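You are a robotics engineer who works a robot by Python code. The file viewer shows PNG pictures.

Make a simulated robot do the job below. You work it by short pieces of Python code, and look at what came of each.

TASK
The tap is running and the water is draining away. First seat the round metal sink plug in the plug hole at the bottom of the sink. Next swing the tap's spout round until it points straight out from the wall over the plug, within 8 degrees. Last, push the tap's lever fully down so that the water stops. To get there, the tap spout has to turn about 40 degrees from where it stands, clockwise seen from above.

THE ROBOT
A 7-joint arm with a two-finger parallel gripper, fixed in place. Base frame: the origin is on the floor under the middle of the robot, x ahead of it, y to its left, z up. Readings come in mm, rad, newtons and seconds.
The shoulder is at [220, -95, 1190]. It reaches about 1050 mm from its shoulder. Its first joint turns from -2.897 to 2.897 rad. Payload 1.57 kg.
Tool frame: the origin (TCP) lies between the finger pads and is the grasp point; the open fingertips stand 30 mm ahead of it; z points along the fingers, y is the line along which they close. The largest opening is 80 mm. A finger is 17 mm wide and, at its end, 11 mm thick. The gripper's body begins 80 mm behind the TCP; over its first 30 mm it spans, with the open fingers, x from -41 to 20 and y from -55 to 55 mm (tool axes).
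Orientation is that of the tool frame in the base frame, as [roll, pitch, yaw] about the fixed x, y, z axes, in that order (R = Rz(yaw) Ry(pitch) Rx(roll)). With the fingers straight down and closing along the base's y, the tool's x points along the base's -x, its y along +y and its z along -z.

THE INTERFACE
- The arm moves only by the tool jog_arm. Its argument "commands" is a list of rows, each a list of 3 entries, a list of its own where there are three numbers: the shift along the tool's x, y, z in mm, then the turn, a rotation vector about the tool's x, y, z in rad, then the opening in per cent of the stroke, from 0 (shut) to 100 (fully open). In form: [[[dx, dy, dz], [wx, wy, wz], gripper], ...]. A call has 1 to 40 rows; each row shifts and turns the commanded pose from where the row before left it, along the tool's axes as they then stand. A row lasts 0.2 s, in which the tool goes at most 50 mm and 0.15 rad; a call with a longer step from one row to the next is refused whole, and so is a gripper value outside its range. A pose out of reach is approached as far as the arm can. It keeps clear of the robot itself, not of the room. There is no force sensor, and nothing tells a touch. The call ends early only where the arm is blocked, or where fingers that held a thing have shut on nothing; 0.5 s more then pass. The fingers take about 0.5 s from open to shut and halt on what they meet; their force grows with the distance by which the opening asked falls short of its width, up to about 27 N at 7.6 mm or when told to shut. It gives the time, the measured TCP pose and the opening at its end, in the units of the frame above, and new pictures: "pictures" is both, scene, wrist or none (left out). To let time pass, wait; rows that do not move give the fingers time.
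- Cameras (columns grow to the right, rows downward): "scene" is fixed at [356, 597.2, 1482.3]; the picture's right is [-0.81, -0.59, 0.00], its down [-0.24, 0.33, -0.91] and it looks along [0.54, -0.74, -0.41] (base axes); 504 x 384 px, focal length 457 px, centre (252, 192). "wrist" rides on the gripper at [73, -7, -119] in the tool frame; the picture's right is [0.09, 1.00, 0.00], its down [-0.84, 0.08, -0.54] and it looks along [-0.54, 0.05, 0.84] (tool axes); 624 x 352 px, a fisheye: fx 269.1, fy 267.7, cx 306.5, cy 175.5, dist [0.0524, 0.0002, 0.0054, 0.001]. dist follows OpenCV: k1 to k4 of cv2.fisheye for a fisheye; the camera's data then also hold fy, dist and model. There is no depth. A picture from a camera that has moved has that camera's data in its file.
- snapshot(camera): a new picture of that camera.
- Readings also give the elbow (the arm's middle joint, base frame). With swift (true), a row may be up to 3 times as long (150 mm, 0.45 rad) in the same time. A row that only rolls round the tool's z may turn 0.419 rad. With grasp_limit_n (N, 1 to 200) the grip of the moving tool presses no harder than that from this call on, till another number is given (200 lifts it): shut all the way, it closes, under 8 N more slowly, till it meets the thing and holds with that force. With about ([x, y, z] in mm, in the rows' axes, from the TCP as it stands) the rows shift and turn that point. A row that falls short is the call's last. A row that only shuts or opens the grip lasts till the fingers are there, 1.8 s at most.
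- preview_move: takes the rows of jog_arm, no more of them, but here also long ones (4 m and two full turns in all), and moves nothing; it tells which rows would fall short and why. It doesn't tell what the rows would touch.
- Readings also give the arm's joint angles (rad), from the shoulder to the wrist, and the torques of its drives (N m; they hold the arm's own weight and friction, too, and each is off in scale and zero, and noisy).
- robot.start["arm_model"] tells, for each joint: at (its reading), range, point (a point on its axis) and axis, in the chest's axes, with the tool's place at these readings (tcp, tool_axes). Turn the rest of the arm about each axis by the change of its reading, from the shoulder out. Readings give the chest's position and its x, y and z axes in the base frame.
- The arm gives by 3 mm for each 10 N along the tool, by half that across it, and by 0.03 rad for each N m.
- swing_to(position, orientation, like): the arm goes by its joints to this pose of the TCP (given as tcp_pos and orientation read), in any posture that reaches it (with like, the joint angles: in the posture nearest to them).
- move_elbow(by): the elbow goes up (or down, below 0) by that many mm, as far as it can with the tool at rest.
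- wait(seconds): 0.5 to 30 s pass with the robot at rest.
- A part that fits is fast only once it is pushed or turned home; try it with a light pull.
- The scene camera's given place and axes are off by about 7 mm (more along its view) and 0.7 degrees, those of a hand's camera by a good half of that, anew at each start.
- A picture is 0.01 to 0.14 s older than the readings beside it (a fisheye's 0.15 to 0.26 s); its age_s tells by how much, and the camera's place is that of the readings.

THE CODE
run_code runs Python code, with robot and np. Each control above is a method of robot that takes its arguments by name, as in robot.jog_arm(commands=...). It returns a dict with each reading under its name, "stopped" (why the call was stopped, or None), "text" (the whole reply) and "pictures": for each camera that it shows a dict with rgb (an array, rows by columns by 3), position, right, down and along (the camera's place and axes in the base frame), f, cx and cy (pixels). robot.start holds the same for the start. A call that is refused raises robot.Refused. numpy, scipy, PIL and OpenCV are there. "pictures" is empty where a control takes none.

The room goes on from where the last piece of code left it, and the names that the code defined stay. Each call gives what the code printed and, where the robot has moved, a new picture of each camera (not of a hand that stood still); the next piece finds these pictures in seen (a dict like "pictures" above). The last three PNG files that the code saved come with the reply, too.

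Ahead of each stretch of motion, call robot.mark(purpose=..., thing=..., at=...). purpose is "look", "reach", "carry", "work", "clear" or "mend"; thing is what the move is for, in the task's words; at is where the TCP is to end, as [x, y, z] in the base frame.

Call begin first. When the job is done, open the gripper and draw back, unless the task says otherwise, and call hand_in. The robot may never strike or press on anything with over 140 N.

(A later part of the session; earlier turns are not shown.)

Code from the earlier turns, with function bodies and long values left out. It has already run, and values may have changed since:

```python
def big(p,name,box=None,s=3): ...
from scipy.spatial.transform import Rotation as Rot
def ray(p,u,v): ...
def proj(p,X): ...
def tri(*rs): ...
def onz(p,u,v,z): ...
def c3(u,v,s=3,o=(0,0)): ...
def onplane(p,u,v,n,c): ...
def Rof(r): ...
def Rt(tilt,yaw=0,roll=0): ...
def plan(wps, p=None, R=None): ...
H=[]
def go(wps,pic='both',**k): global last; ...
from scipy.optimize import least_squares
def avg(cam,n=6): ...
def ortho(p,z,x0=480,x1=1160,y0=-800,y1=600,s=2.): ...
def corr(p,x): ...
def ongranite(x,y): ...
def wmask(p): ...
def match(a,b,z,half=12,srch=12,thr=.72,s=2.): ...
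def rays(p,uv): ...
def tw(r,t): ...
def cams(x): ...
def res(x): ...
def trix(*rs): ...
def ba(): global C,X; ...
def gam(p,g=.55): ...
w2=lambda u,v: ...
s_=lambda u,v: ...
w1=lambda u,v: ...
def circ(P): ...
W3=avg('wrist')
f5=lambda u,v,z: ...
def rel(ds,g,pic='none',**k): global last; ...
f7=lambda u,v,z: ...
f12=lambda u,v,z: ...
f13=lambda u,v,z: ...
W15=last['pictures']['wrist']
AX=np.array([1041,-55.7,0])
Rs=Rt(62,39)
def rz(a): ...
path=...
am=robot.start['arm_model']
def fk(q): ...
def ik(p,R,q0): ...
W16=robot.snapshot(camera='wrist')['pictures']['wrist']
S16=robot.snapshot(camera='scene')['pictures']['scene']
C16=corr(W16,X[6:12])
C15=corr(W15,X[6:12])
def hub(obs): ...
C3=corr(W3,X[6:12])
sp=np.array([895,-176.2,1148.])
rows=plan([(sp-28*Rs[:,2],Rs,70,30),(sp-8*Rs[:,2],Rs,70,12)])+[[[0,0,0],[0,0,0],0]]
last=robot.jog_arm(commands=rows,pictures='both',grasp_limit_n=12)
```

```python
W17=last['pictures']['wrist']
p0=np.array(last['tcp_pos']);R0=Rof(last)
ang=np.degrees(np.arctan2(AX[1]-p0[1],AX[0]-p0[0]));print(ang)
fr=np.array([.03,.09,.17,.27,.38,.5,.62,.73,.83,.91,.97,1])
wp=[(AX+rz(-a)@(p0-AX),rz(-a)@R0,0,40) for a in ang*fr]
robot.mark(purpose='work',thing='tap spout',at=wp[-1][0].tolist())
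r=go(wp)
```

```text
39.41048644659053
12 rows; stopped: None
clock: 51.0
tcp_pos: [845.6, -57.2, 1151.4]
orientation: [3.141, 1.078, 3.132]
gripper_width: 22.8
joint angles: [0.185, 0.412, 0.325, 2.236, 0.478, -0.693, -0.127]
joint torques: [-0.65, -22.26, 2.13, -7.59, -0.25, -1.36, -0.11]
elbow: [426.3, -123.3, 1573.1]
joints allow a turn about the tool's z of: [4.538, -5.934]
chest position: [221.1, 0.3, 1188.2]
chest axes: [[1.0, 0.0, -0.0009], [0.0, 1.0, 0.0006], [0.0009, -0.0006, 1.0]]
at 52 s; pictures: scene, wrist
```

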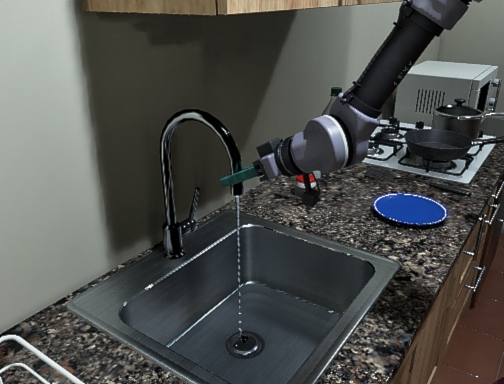

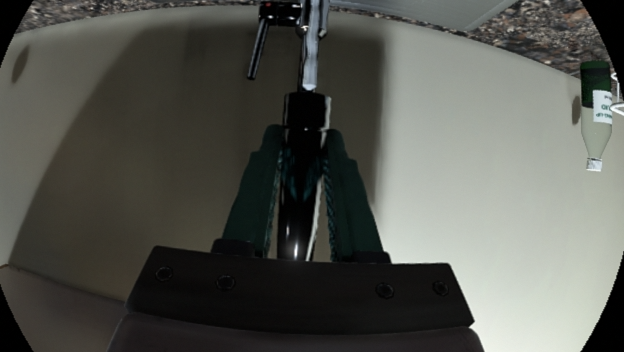

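```python
W18=last['pictures']['wrist'];S18=last['pictures']['scene']
print('outlet',tri(ray(C['S'],237,195),ray(corr(W18,X[6:12]),307.5,97)))
print('tip',tri(ray(corr(W17,X[6:12]),275.3,70),ray(corr(W18,X[6:12]),251,77.5),ray(C['S'],*c3(571,218,12,(150,170)))))
HUB=np.array([1041,-113.5,961.]);ZL=Rt(65,60)[:,2]
def lev(th,r=85):
    t=np.radians(th);u=np.array([-np.sin(t),-.068,np.cos(t)]);P=HUB+r*u
    y=-np.cross(ZL,u);y/=np.linalg.norm(y)
    return P-10*ZL,np.stack([np.cross(y,ZL),y,ZL],1)
pL,RL=lev(15.2);print(pL)
p0=np.array(last['tcp_pos']);R0=Rof(last)
pathA=[(p0-75*R0[:,2],R0,60,30)]
pathB=[((790,-135,1180),Rt(62,15),55,45),((885,-205,1130),Rt(64,45,-6),55,45),(pL-75*ZL,RL,55,40)]
print(Rot.from_matrix(Rt(65,60).T@RL).as_rotvec(degrees=True))
tube=np.array([[851.5,-57,z] for z in range(740,1160,5)]+[[946+94.7*np.cos(a),-56,1160+94.7*np.sin(a)] for a in np.linspace(0,np.pi,50)]+[[1041,-56,z] for z in range(912,1160,5)])
hand=np.array([[x,y,z] for x in(-9,9) for y in(-40,-23,23,40) for z in(30,0,-40)]+[[x,y,z] for x in(-41,20) for y in(-55,0,55) for z in(-80,-110,-150)]+[[90,-7,-119]]+[[70*np.cos(a),70*np.sin(a),-225] for a in np.arange(0,6.3,.5)])
allp=pathA+pathB+[(pL,RL,55,30)]+[(*lev(t),0,30) for t in range(25,95,10)]
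p,R=p0.copy(),R0.copy();cl=[]
rows=plan(allp)
for d,w,g in rows:
    p=p+R@d;R=R@Rot.from_rotvec(w).as_matrix();Q=p+hand@R.T
    cl.append((round(np.linalg.norm(Q[:,None]-tube[None],axis=2).min()-12),round(Q[:,0].max()),round(Q[:,2].min())))
print(cl);print(robot.preview_move(commands=rows)['text'])
```

```text
outlet (array([ 848.4,  -55.6, 1116.1]), [3.4, 3.4])
tip (array([1013.1, -119.9, 1065. ]), [0.5, 1.0, 0.7])
[1014.182 -127.129 1047.253]
[  0.      0.    -13.661]
[(10, 855, 1140), (17, 833, 1152), (36, 811, 1164), (29, 817, 1161), (31, 824, 1159), (42, 830, 1156), (41, 852, 1145), (46, 874, 1134), (58, 895, 1123), (73, 916, 1113), (90, 936, 1102), (95, 968, 1085), (107, 999, 1068), (103, 1029, 1050), (81, 1041, 1039), (58, 1052, 1029), (36, 1063, 1018), (39, 1057, 1012), (38, 1051, 1007), (39, 1044, 1000), (38, 1037, 994), (38, 1030, 986), (39, 1023, 979), (42, 1016, 972), (46, 1009, 965), (48, 1003, 958), (50, 996, 951), (53, 990, 945), (56, 984, 938), (59, 980, 930), (62, 978, 923)]
every row is in reach
at 56 s; pictures: scene, wrist
```

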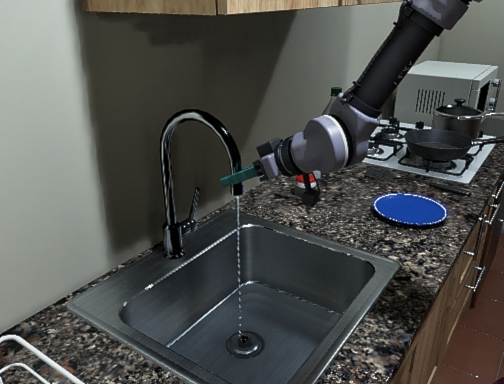

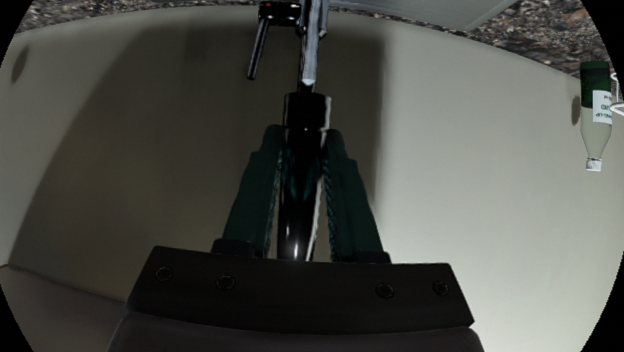

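```python
robot.mark(purpose='clear',thing='tap spout',at=pathA[0][0].tolist())
last=robot.jog_arm(commands=[[[0,0,0],[0,0,0],60]]+plan(pathA));print(last['stopped'],last['tcp_pos'])
robot.mark(purpose='reach',thing="tap's lever",at=pL.tolist())
r=go(pathB,pic='none')
W19=robot.snapshot(camera='wrist')['pictures']['wrist'];C19=corr(W19,X[6:12])
print(proj(C19,[[1013.2,-120.3,1064.7],[1034,-114.8,978],pL+10*ZL])*3+1)
big(gam(W19,.7),'w.png')
```

```text
None [780.2, -57.9, 1186.7]
11 rows; stopped: None
clock: 62.8
tcp_pos: [980.7, -186.0, 1079.0]
orientation: [-2.687, 1.079, -1.586]
gripper_width: 43.6
joint angles: [0.618, 1.04, 0.422, 1.269, -1.857, -1.162, 1.15]
joint torques: [0.34, -35.66, 6.33, -6.3, 0.6, -0.28, -0.05]
elbow: [548.5, -310.2, 1378.4]
joints allow a turn about the tool's z of: [1.745, -4.538]
chest position: [221.6, -0.2, 1190.3]
chest axes: [[1.0, 0.0, -0.0011], [0.0, 1.0, 0.0012], [0.0011, -0.0012, 1.0]]
[[896.228 400.882]
 [927.321 103.924]
 [902.861 319.664]]
at 64 s; pictures: scene, wrist, w.png
```

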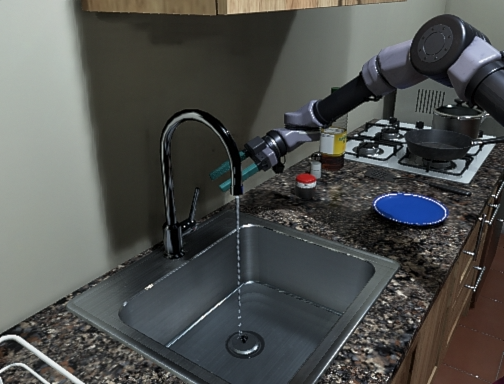

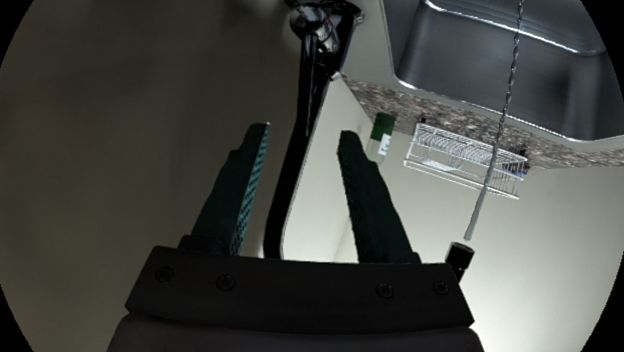

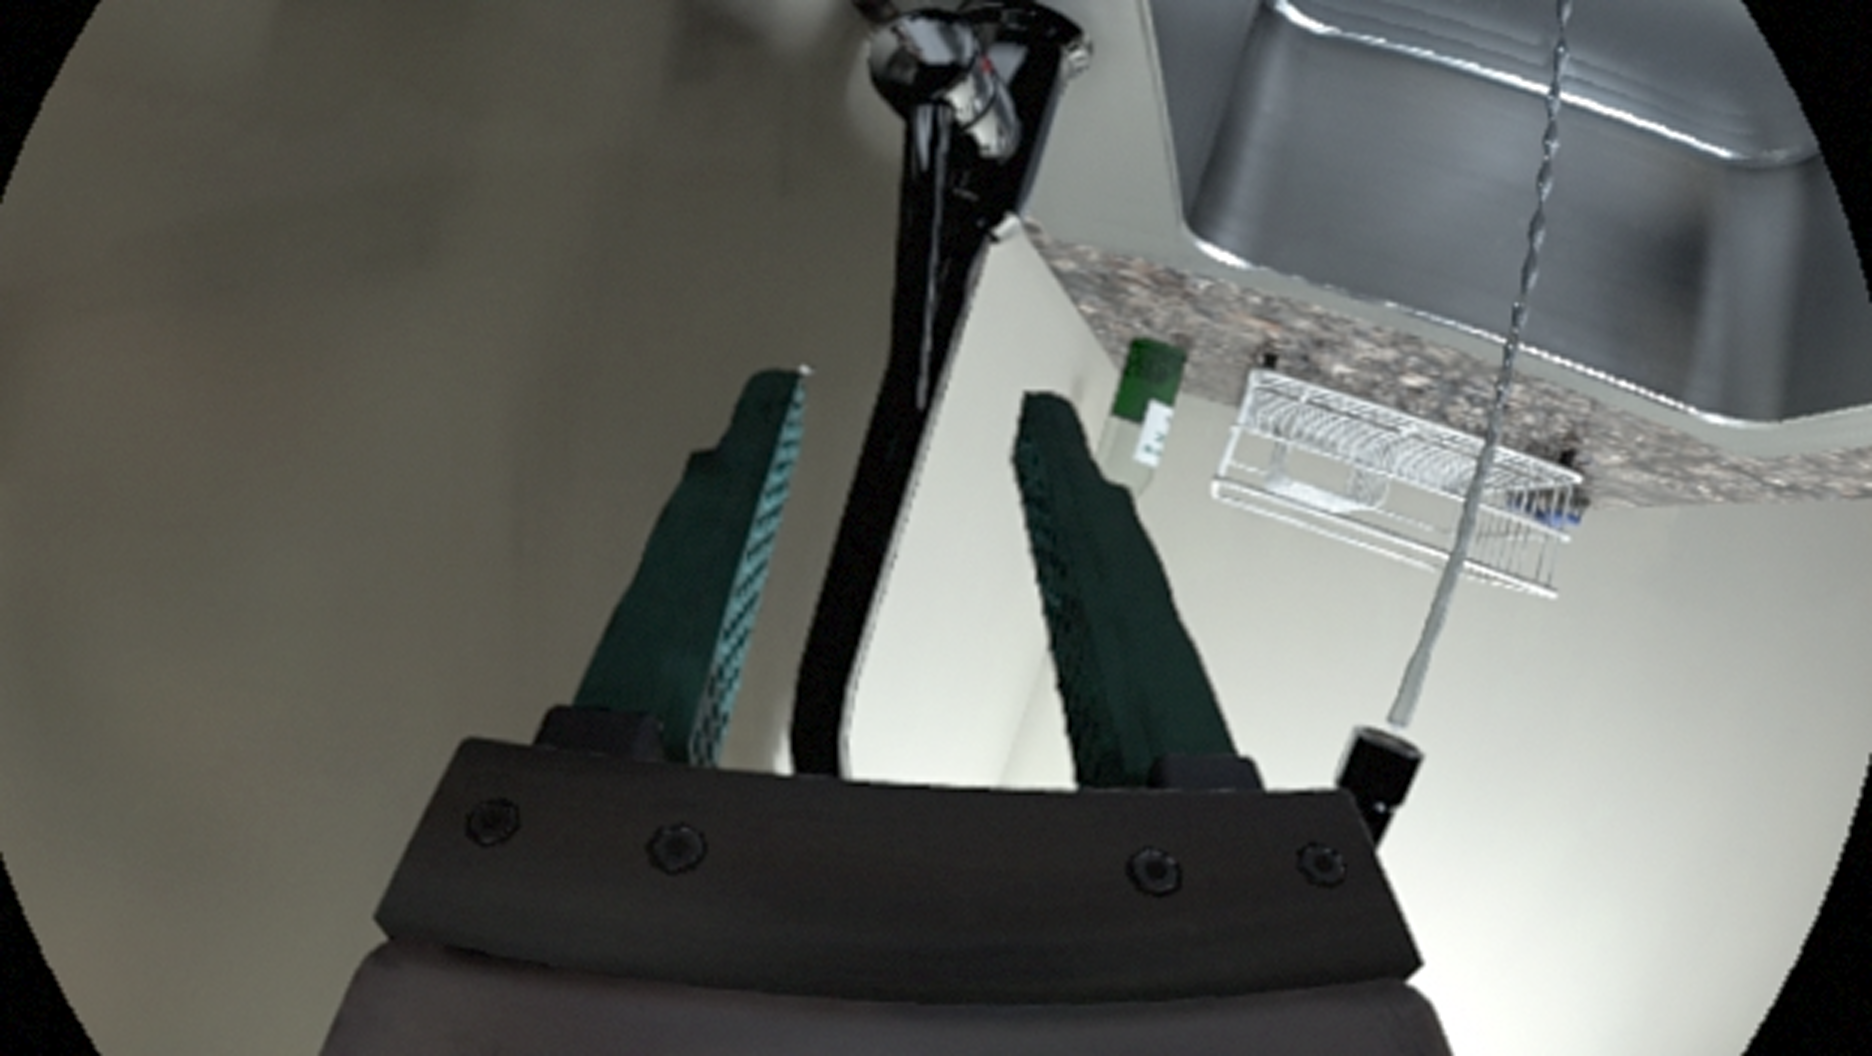

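```python
def Jv(q):
    T=np.eye(4);cols=[];tcp=fk(q)[1]-[221,0,1189.6]
    for i in range(7):
        a=np.array(am['axis'][i]);p=np.array(am['point'][i])
        cols.append(np.cross(T[:3,:3]@a,tcp-(T@np.r_[p,1])[:3])/1000)
        Rr=Rot.from_rotvec(a*(q[i]-am['at'][i])).as_matrix();E=np.eye(4);E[:3,:3]=Rr;E[:3,3]=p-Rr@p;T=T@E
    return np.array(cols)
def force(r,r0):
    w=1/np.array([.3,.8,.5,.3,.08,.08,.1]);J=Jv(r['joint angles'])
    return np.linalg.lstsq(J*w[:,None],(np.array(r['joint torques'])-r0['joint torques'])*w,rcond=None)[0]
pL,RL=lev(16)
robot.mark(purpose='reach',thing="tap's lever",at=pL.tolist())
rows=plan([(pL-20*ZL,RL,45,30),(pL,RL,45,12)])+[[[0,0,0],[0,0,0],0]]
last=robot.jog_arm(commands=rows,pictures='both',grasp_limit_n=9);H.append(last);print(last['text']);L0=last
th=16;LP=[last]
def turn(to,st=3):
    global th,last
    n=int(np.ceil(abs(to-th)/st));ts=np.linspace(th,to,n+1)[1:]
    rows=plan([(*lev(t),0,40) for t in ts],*lev(th))
    last=robot.jog_arm(commands=rows,pictures='both');LP.append(last);th=to
    P=np.array(last['tcp_pos'])+10*Rof(last)[:,2]-HUB;F=force(last,L0);t=np.radians(th)
    Ft=F@[-np.cos(t),0,-np.sin(t)]
    print(th,'stop',last['stopped'],'ang',round(np.degrees(np.arctan2(-P[0],P[2])),1),'err',(last['tcp_pos']-lev(th)[0]).round(1),'w',last['gripper_width'],'F',F.round(1),'Ft',round(Ft,1),last['clock'])
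    return Ft
if 5<last['gripper_width']<16:
    robot.mark(purpose='work',thing="tap's lever",at=lev(50)[0].tolist())
    if turn(20,2)<18: turn(25)
big(np.vstack([gam(LP[0]['pictures']['wrist'],.7),gam(LP[-1]['pictures']['wrist'],.7)]),'w.png',None,2)
```

```text
clock: 68.1
tcp_pos: [1012.4, -128.7, 1048.0]
orientation: [-2.648, 1.066, -1.543]
gripper_width: 11.5
joint angles: [0.51, 1.107, 0.41, 1.211, -1.836, -1.073, 1.093]
joint torques: [-2.89, -37.02, 8.13, -6.09, 0.67, -0.52, -0.09]
elbow: [582.5, -280.6, 1350.5]
joints allow a turn about the tool's z of: [1.92, -4.538]
chest position: [221.6, -0.2, 1190.3]
chest axes: [[1.0, 0.0, -0.0012], [0.0, 1.0, 0.0013], [0.0012, -0.0013, 1.0]]
20 stop None ang 20.3 err [-1.  -1.4  1.3] w 11.5 F [-1.8 -0.9 -0.7] Ft 1.9 69.5
25 stop None ang 25.0 err [-0.2 -0.6  0.3] w 11.6 F [-3.3 -1.6 -1.1] Ft 3.5 70.9
at 72 s; pictures: scene, wrist, w.png
```

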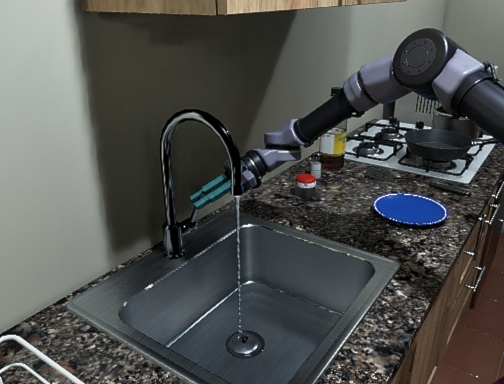

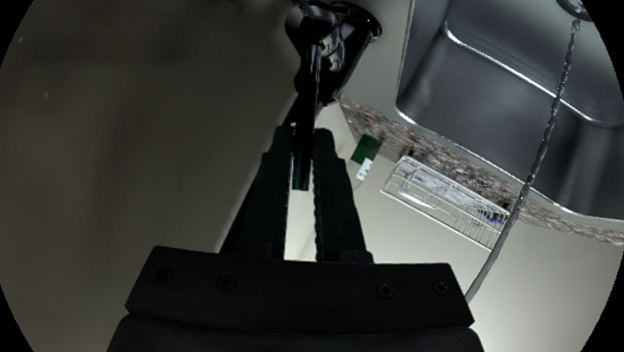

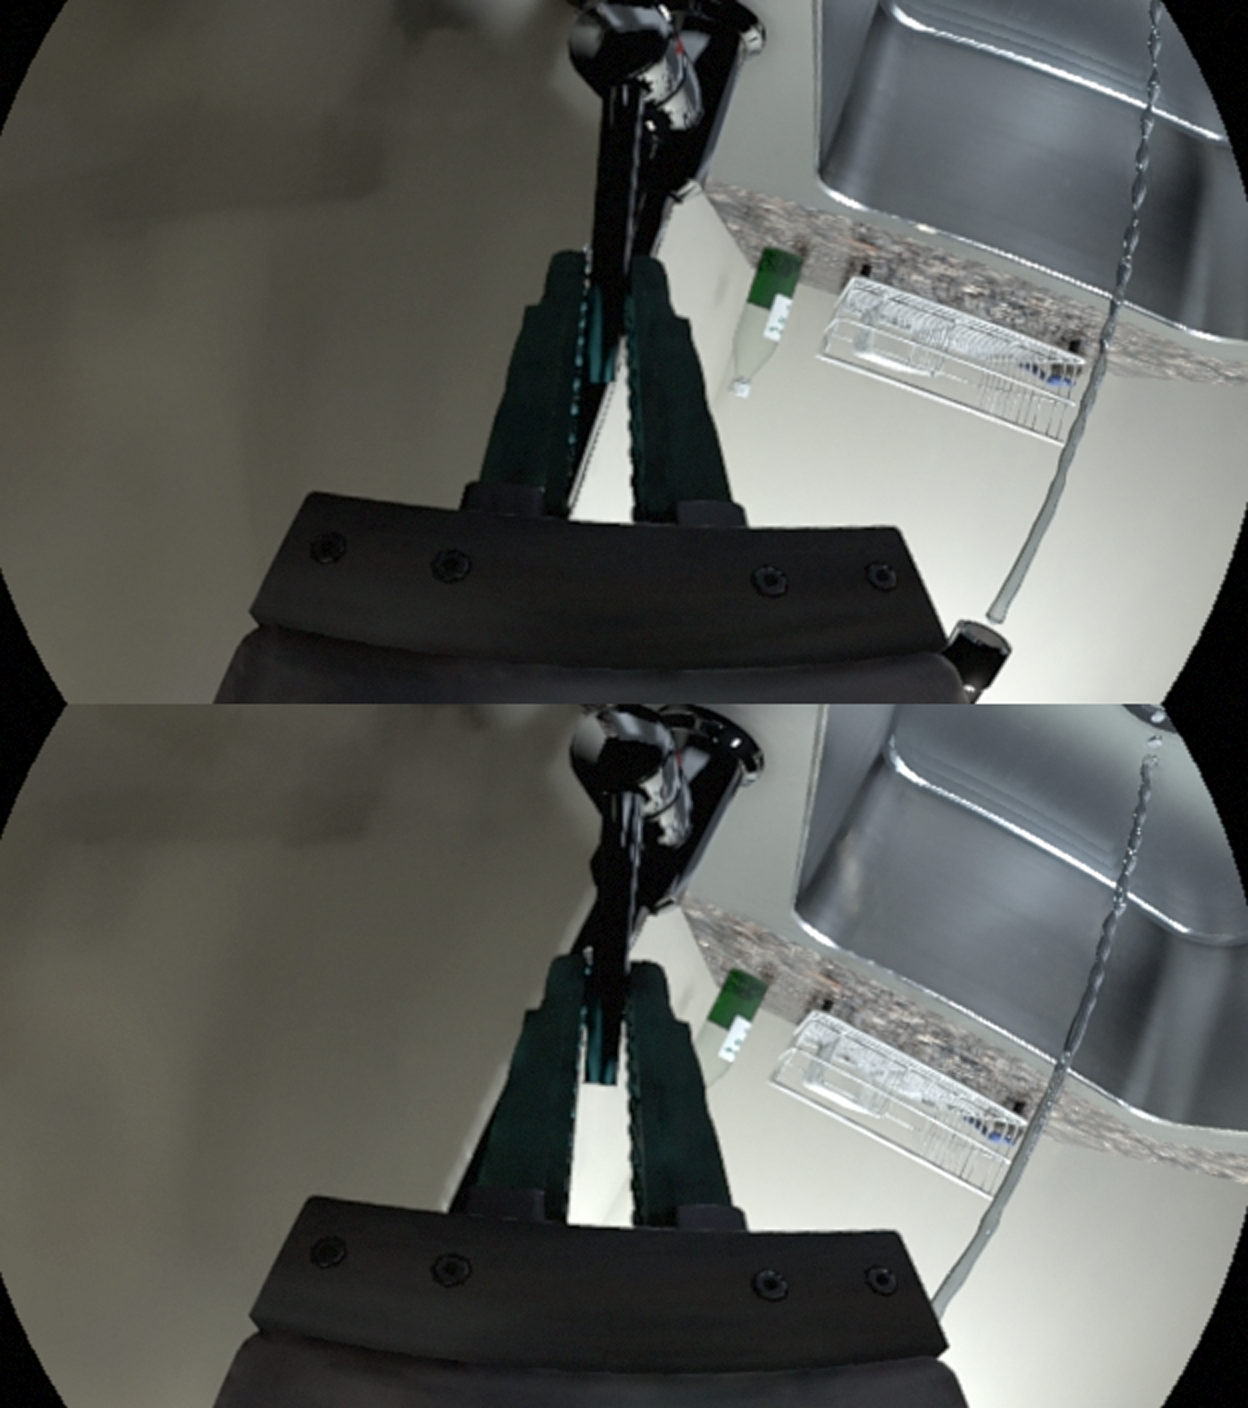

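```python
def flow(r):
    g=r['pictures']['scene']['rgb'].astype(float)[198:212,232:244,2];return round(float((g-np.median(g,1,keepdims=True)).clip(0).sum()/14))
print([flow(r) for r in LP])
prev=3.5
while th<66:
    Ft=turn(th+6);print('   flow',flow(last))
    if Ft>15 or Ft-prev>7 or last['stopped'] or last['gripper_width']>13.5:break
    prev=Ft
big(np.hstack([r['pictures']['scene']['rgb'][170:300,225:255] for r in LP]),'s.png',None,5)
```

```text
[215, 246, 230]
31 stop None ang 31.3 err [-0.6 -1.1  0.1] w 11.6 F [-4.6 -1.1 -0.2] Ft 4.1 76.4
   flow 226
37 stop None ang 37.3 err [-0.9  0.4  0.5] w 11.5 F [-5.4 -1.3 -0.1] Ft 4.4 77.8
   flow 213
43 stop None ang 39.3 err [3.  0.3 4.8] w 12.7 F [-14.2  -1.9  -4.5] Ft 13.4 79.6
   flow 197
at 80 s; pictures: scene, wrist, s.png
```

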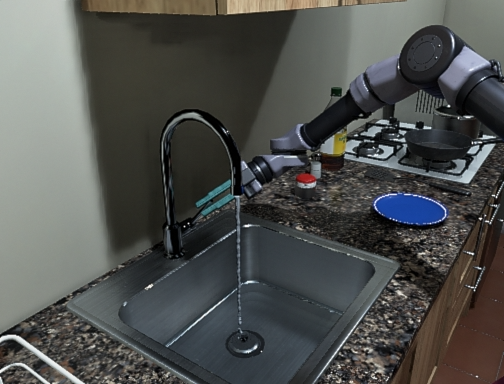

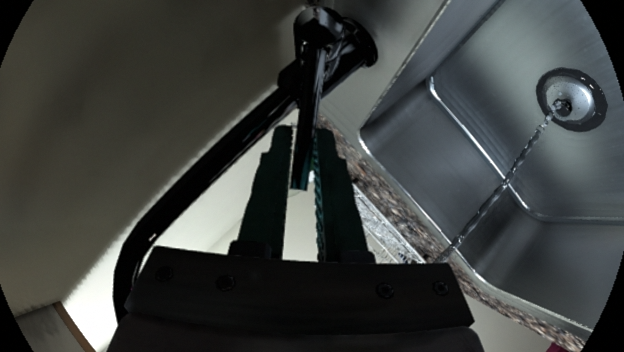

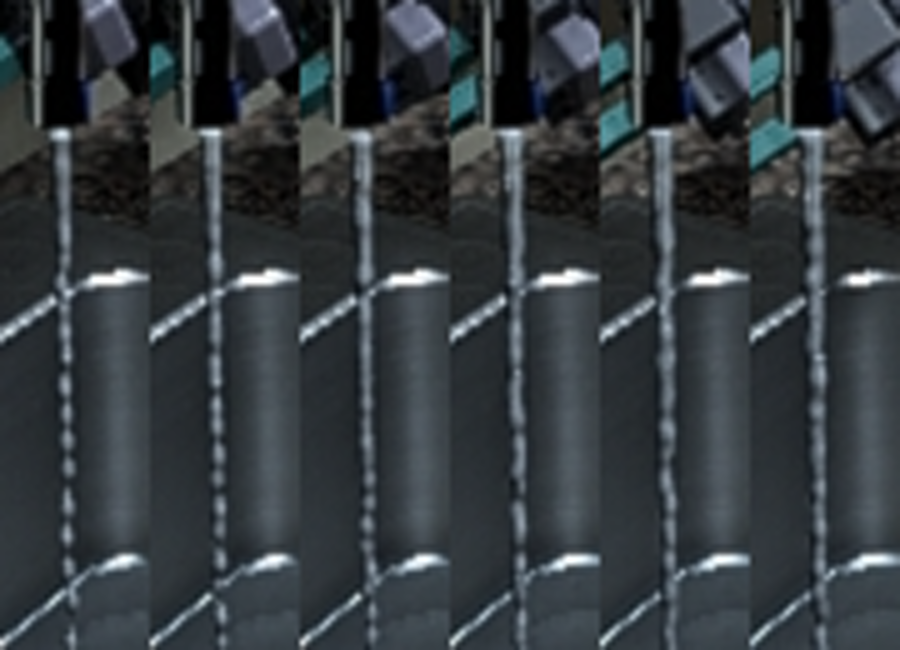

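```python
robot.mark(purpose='mend',thing="tap's lever",at=lev(16)[0].tolist())
turn(16,5)
robot.mark(purpose='work',thing="tap's lever",at=lev(0)[0].tolist())
prev=turn(3,4);print('   flow',flow(last))
while th>-9 and prev>-14:
    Ft=turn(th-4,2);print('   flow',flow(last))
    if Ft<-14 or Ft-prev<-6 or last['stopped'] or last['gripper_width']>12.5:break
    prev=Ft
big(np.hstack([r['pictures']['scene']['rgb'][170:300,180:255] for r in LP[6:]]),'s.png',None,5)
```

```text
16 stop None ang 16.6 err [-1.  -0.1  0.1] w 11.2 F [ 2.8 -3.7 -2.2] Ft -2.1 82.4
3 stop None ang 4.3 err [-1.8  0.3 -1.4] w 11.2 F [ 3.6 -5.1 -2.3] Ft -3.5 84.0
   flow 57
-1 stop None ang -0.0 err [-1.5  0.   0.9] w 11.2 F [ 8.  -5.7 -2.7] Ft -8.1 85.4
   flow 36
-5 stop None ang -0.3 err [-6.9 -0.3  0.8] w 13.7 F [25.2 -5.9 -6.3] Ft -25.7 86.5
   flow 34
at 87 s; pictures: scene, wrist, s.png
```

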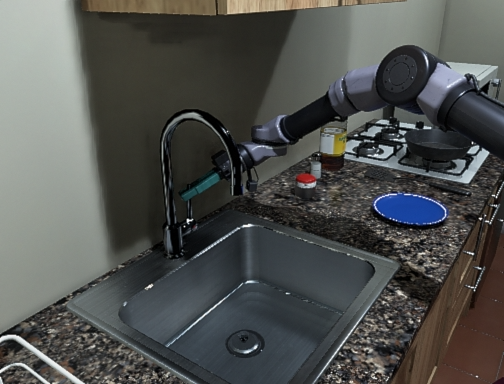

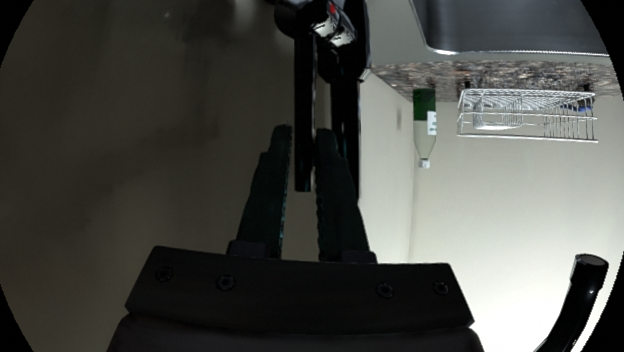

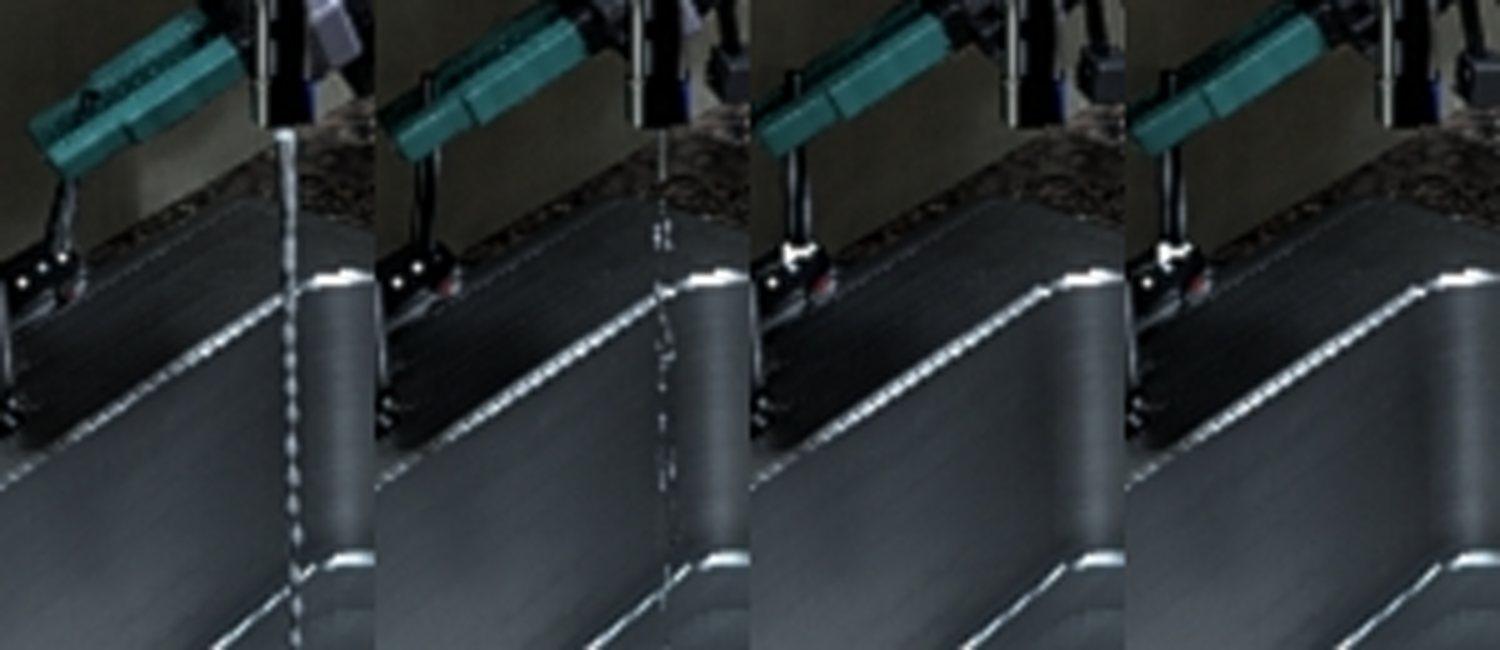

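```python
pe,Re=lev(-1.5)
end=np.array([880,-290,1170.])
robot.mark(purpose='clear',thing="tap's lever",at=end.tolist())
rows=plan([(pe,Re,0,40)],*lev(th))+[[[0,0,0],[0,0,0],45]]+plan([(pe-20*ZL,Re,45,20),(pe-85*ZL,Re,45,35),(end,Rt(55,45),100,40)],pe,Re)
last=robot.jog_arm(commands=rows,pictures='none',grasp_limit_n=200);print(last['stopped'],last['text'])
SF=avg('scene',3);WF=avg('wrist',2);CF=corr(WF,X[6:12])
print(proj(C['S'],[[1041,-120.8,1068],[851.5,-55.7,1116]]),proj(CF,[[1041,-120.8,1068],[851.5,-55.7,1116]])*3+1)
big(gam(SF,.75),'s.png');big(gam(WF,.7),'w.png');big(np.hstack([gam(S16)[315:372,215:275],gam(SF)[315:372,215:275],gam(LP[-1]['pictures']['scene'])[178:235,165:215],gam(SF)[178:235,165:215]]),'s2.png',None,8)
```

```text
None clock: 90.6
tcp_pos: [877.0, -290.0, 1169.7]
orientation: [-3.133, 0.965, -2.35]
gripper_width: 80.2
joint angles: [0.773, 0.665, 0.321, 1.614, -1.843, -1.054, 1.422]
joint torques: [-0.21, -28.37, 2.91, -7.15, 0.39, -0.24, -0.04]
elbow: [445.7, -295.4, 1508.3]
joints allow a turn about the tool's z of: [1.571, -4.887]
chest position: [222.5, -1.8, 1188.8]
chest axes: [[1.0, 0.0002, -0.001], [-0.0002, 1.0, 0.0013], [0.001, -0.0013, 1.0]]
[[188.009 183.506]
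 [235.827 192.91 ]] [[ 912.692  314.682]
 [1356.316  424.59 ]]
at 91 s; pictures: scene, wrist, s.png, w.png, s2.png
```

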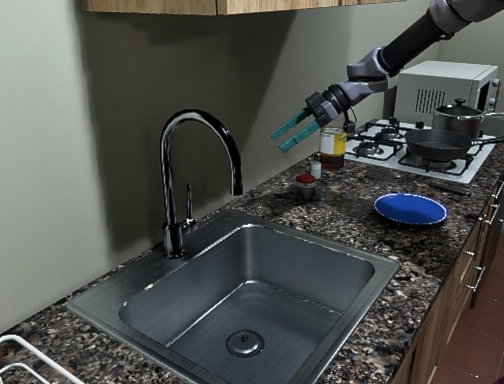

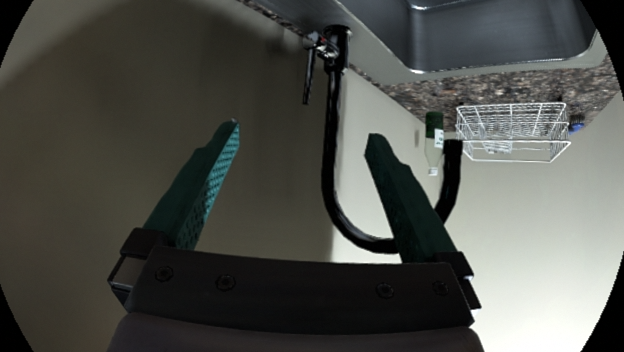

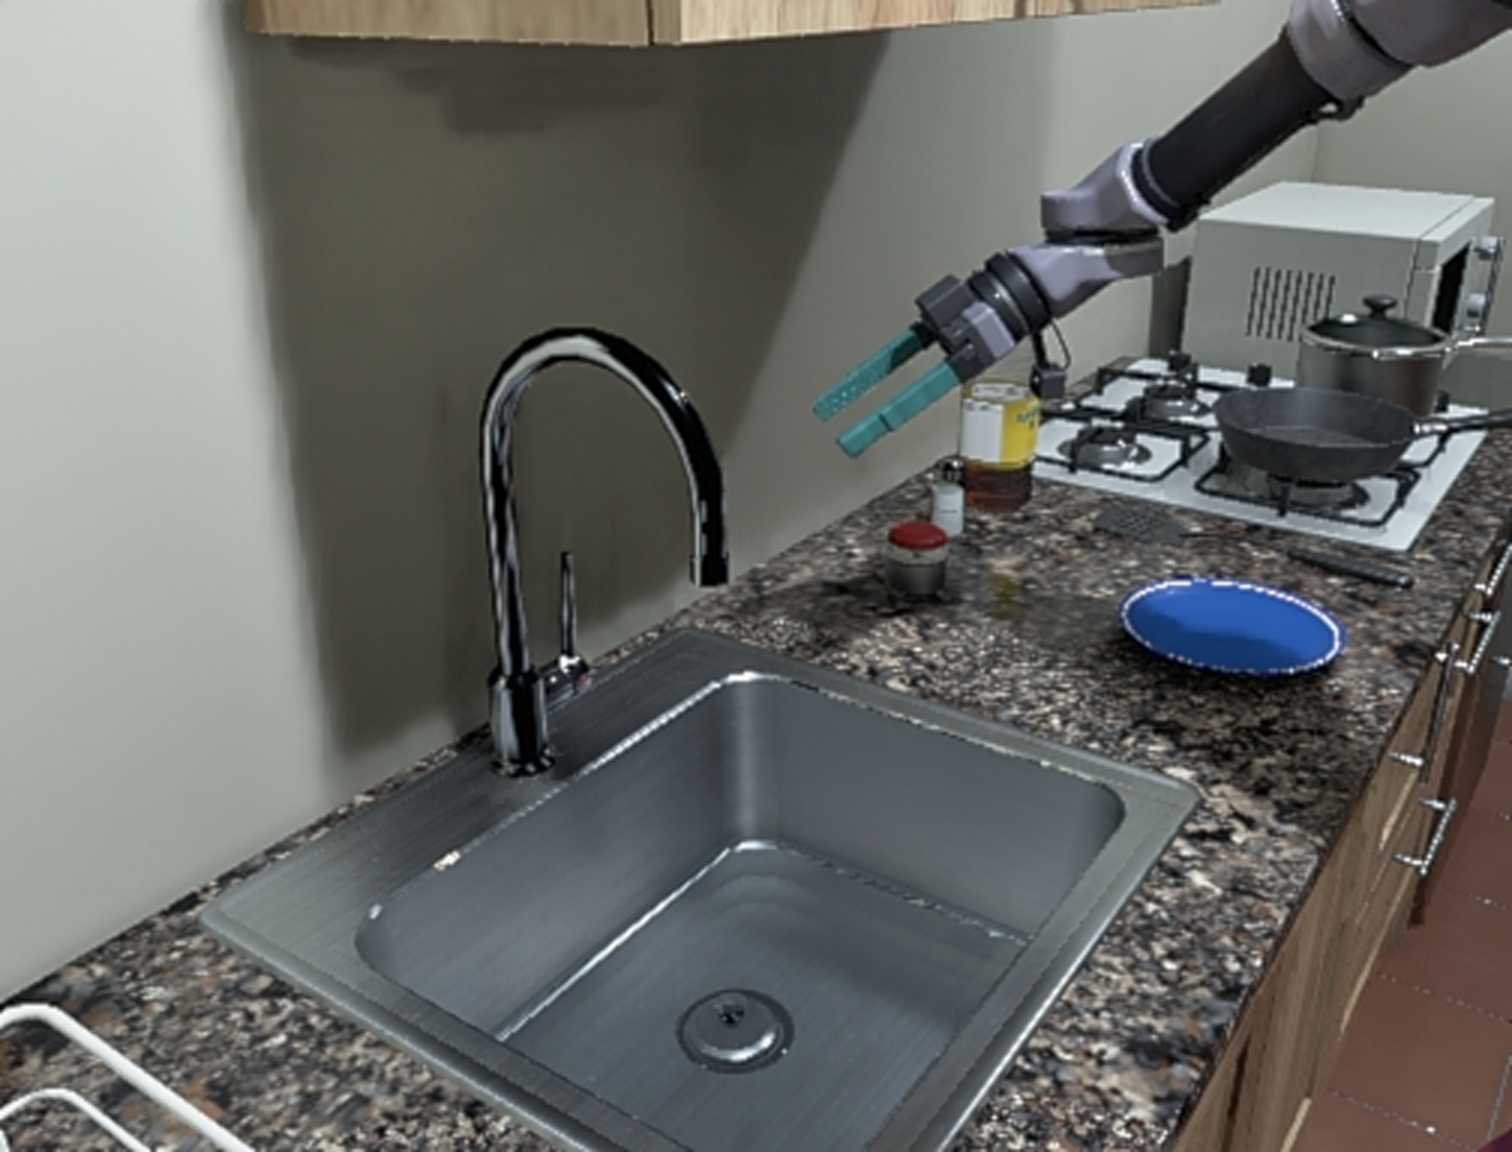

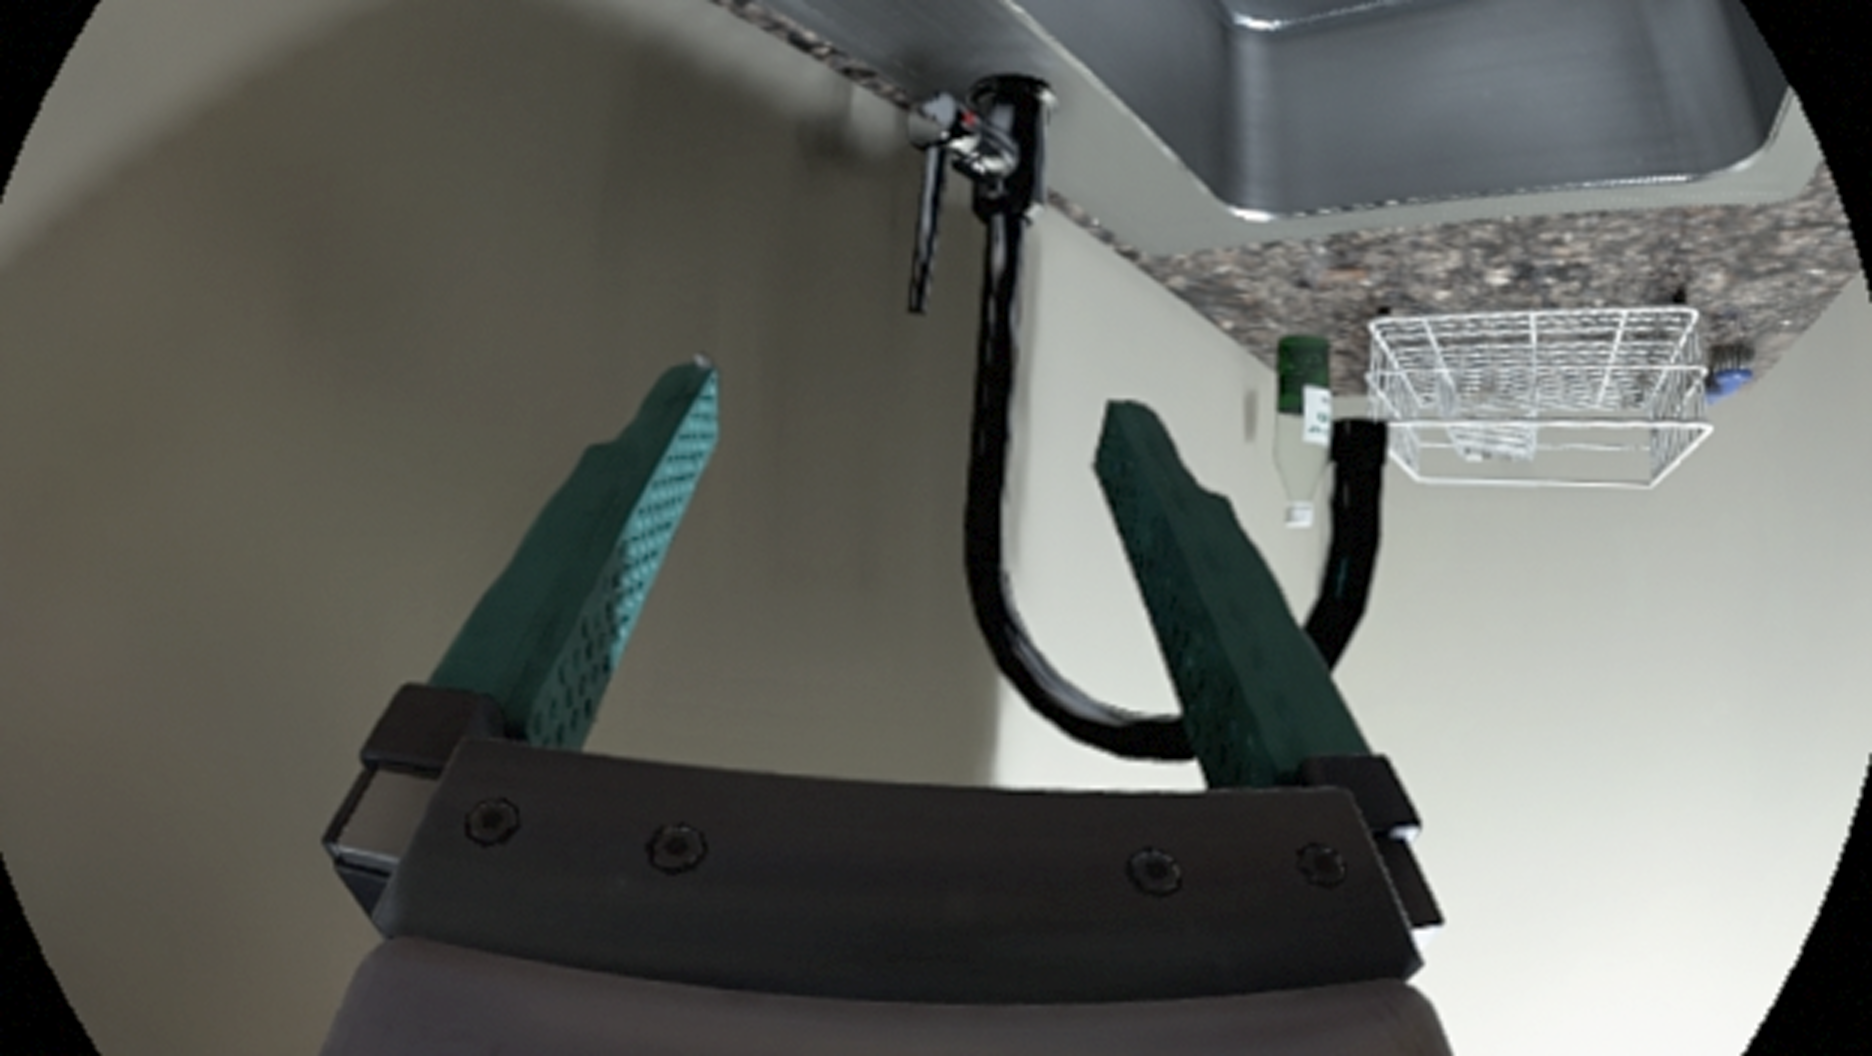

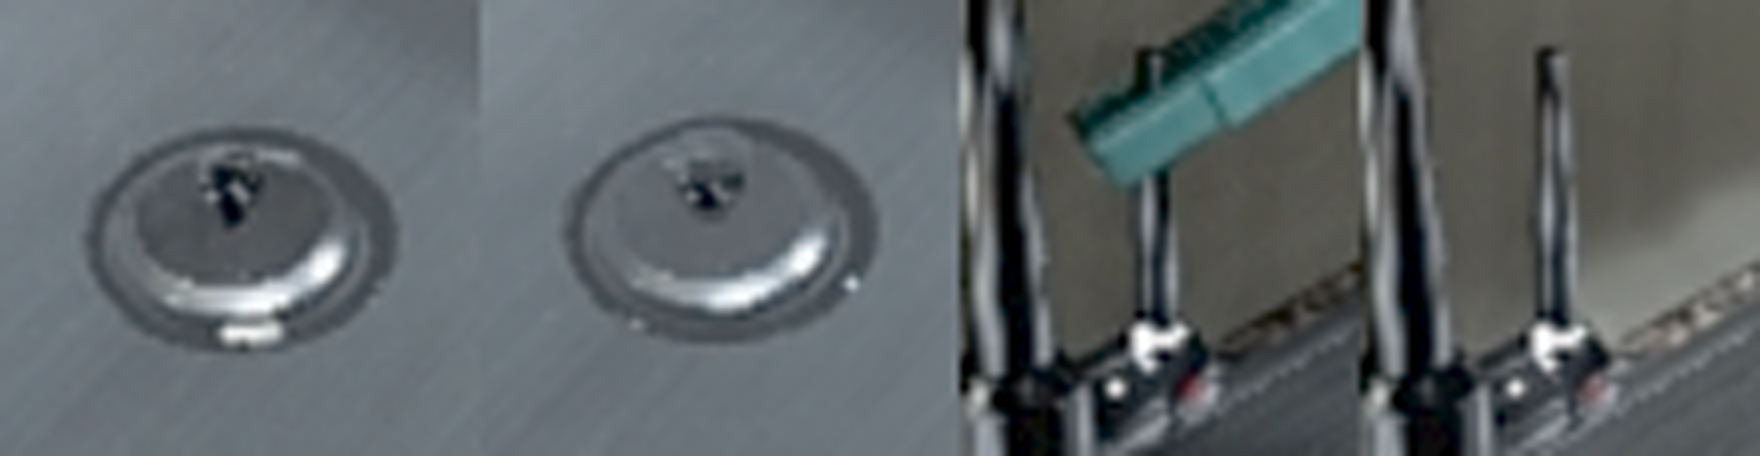

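Request:
hand_in()

```text
Handed in.
```

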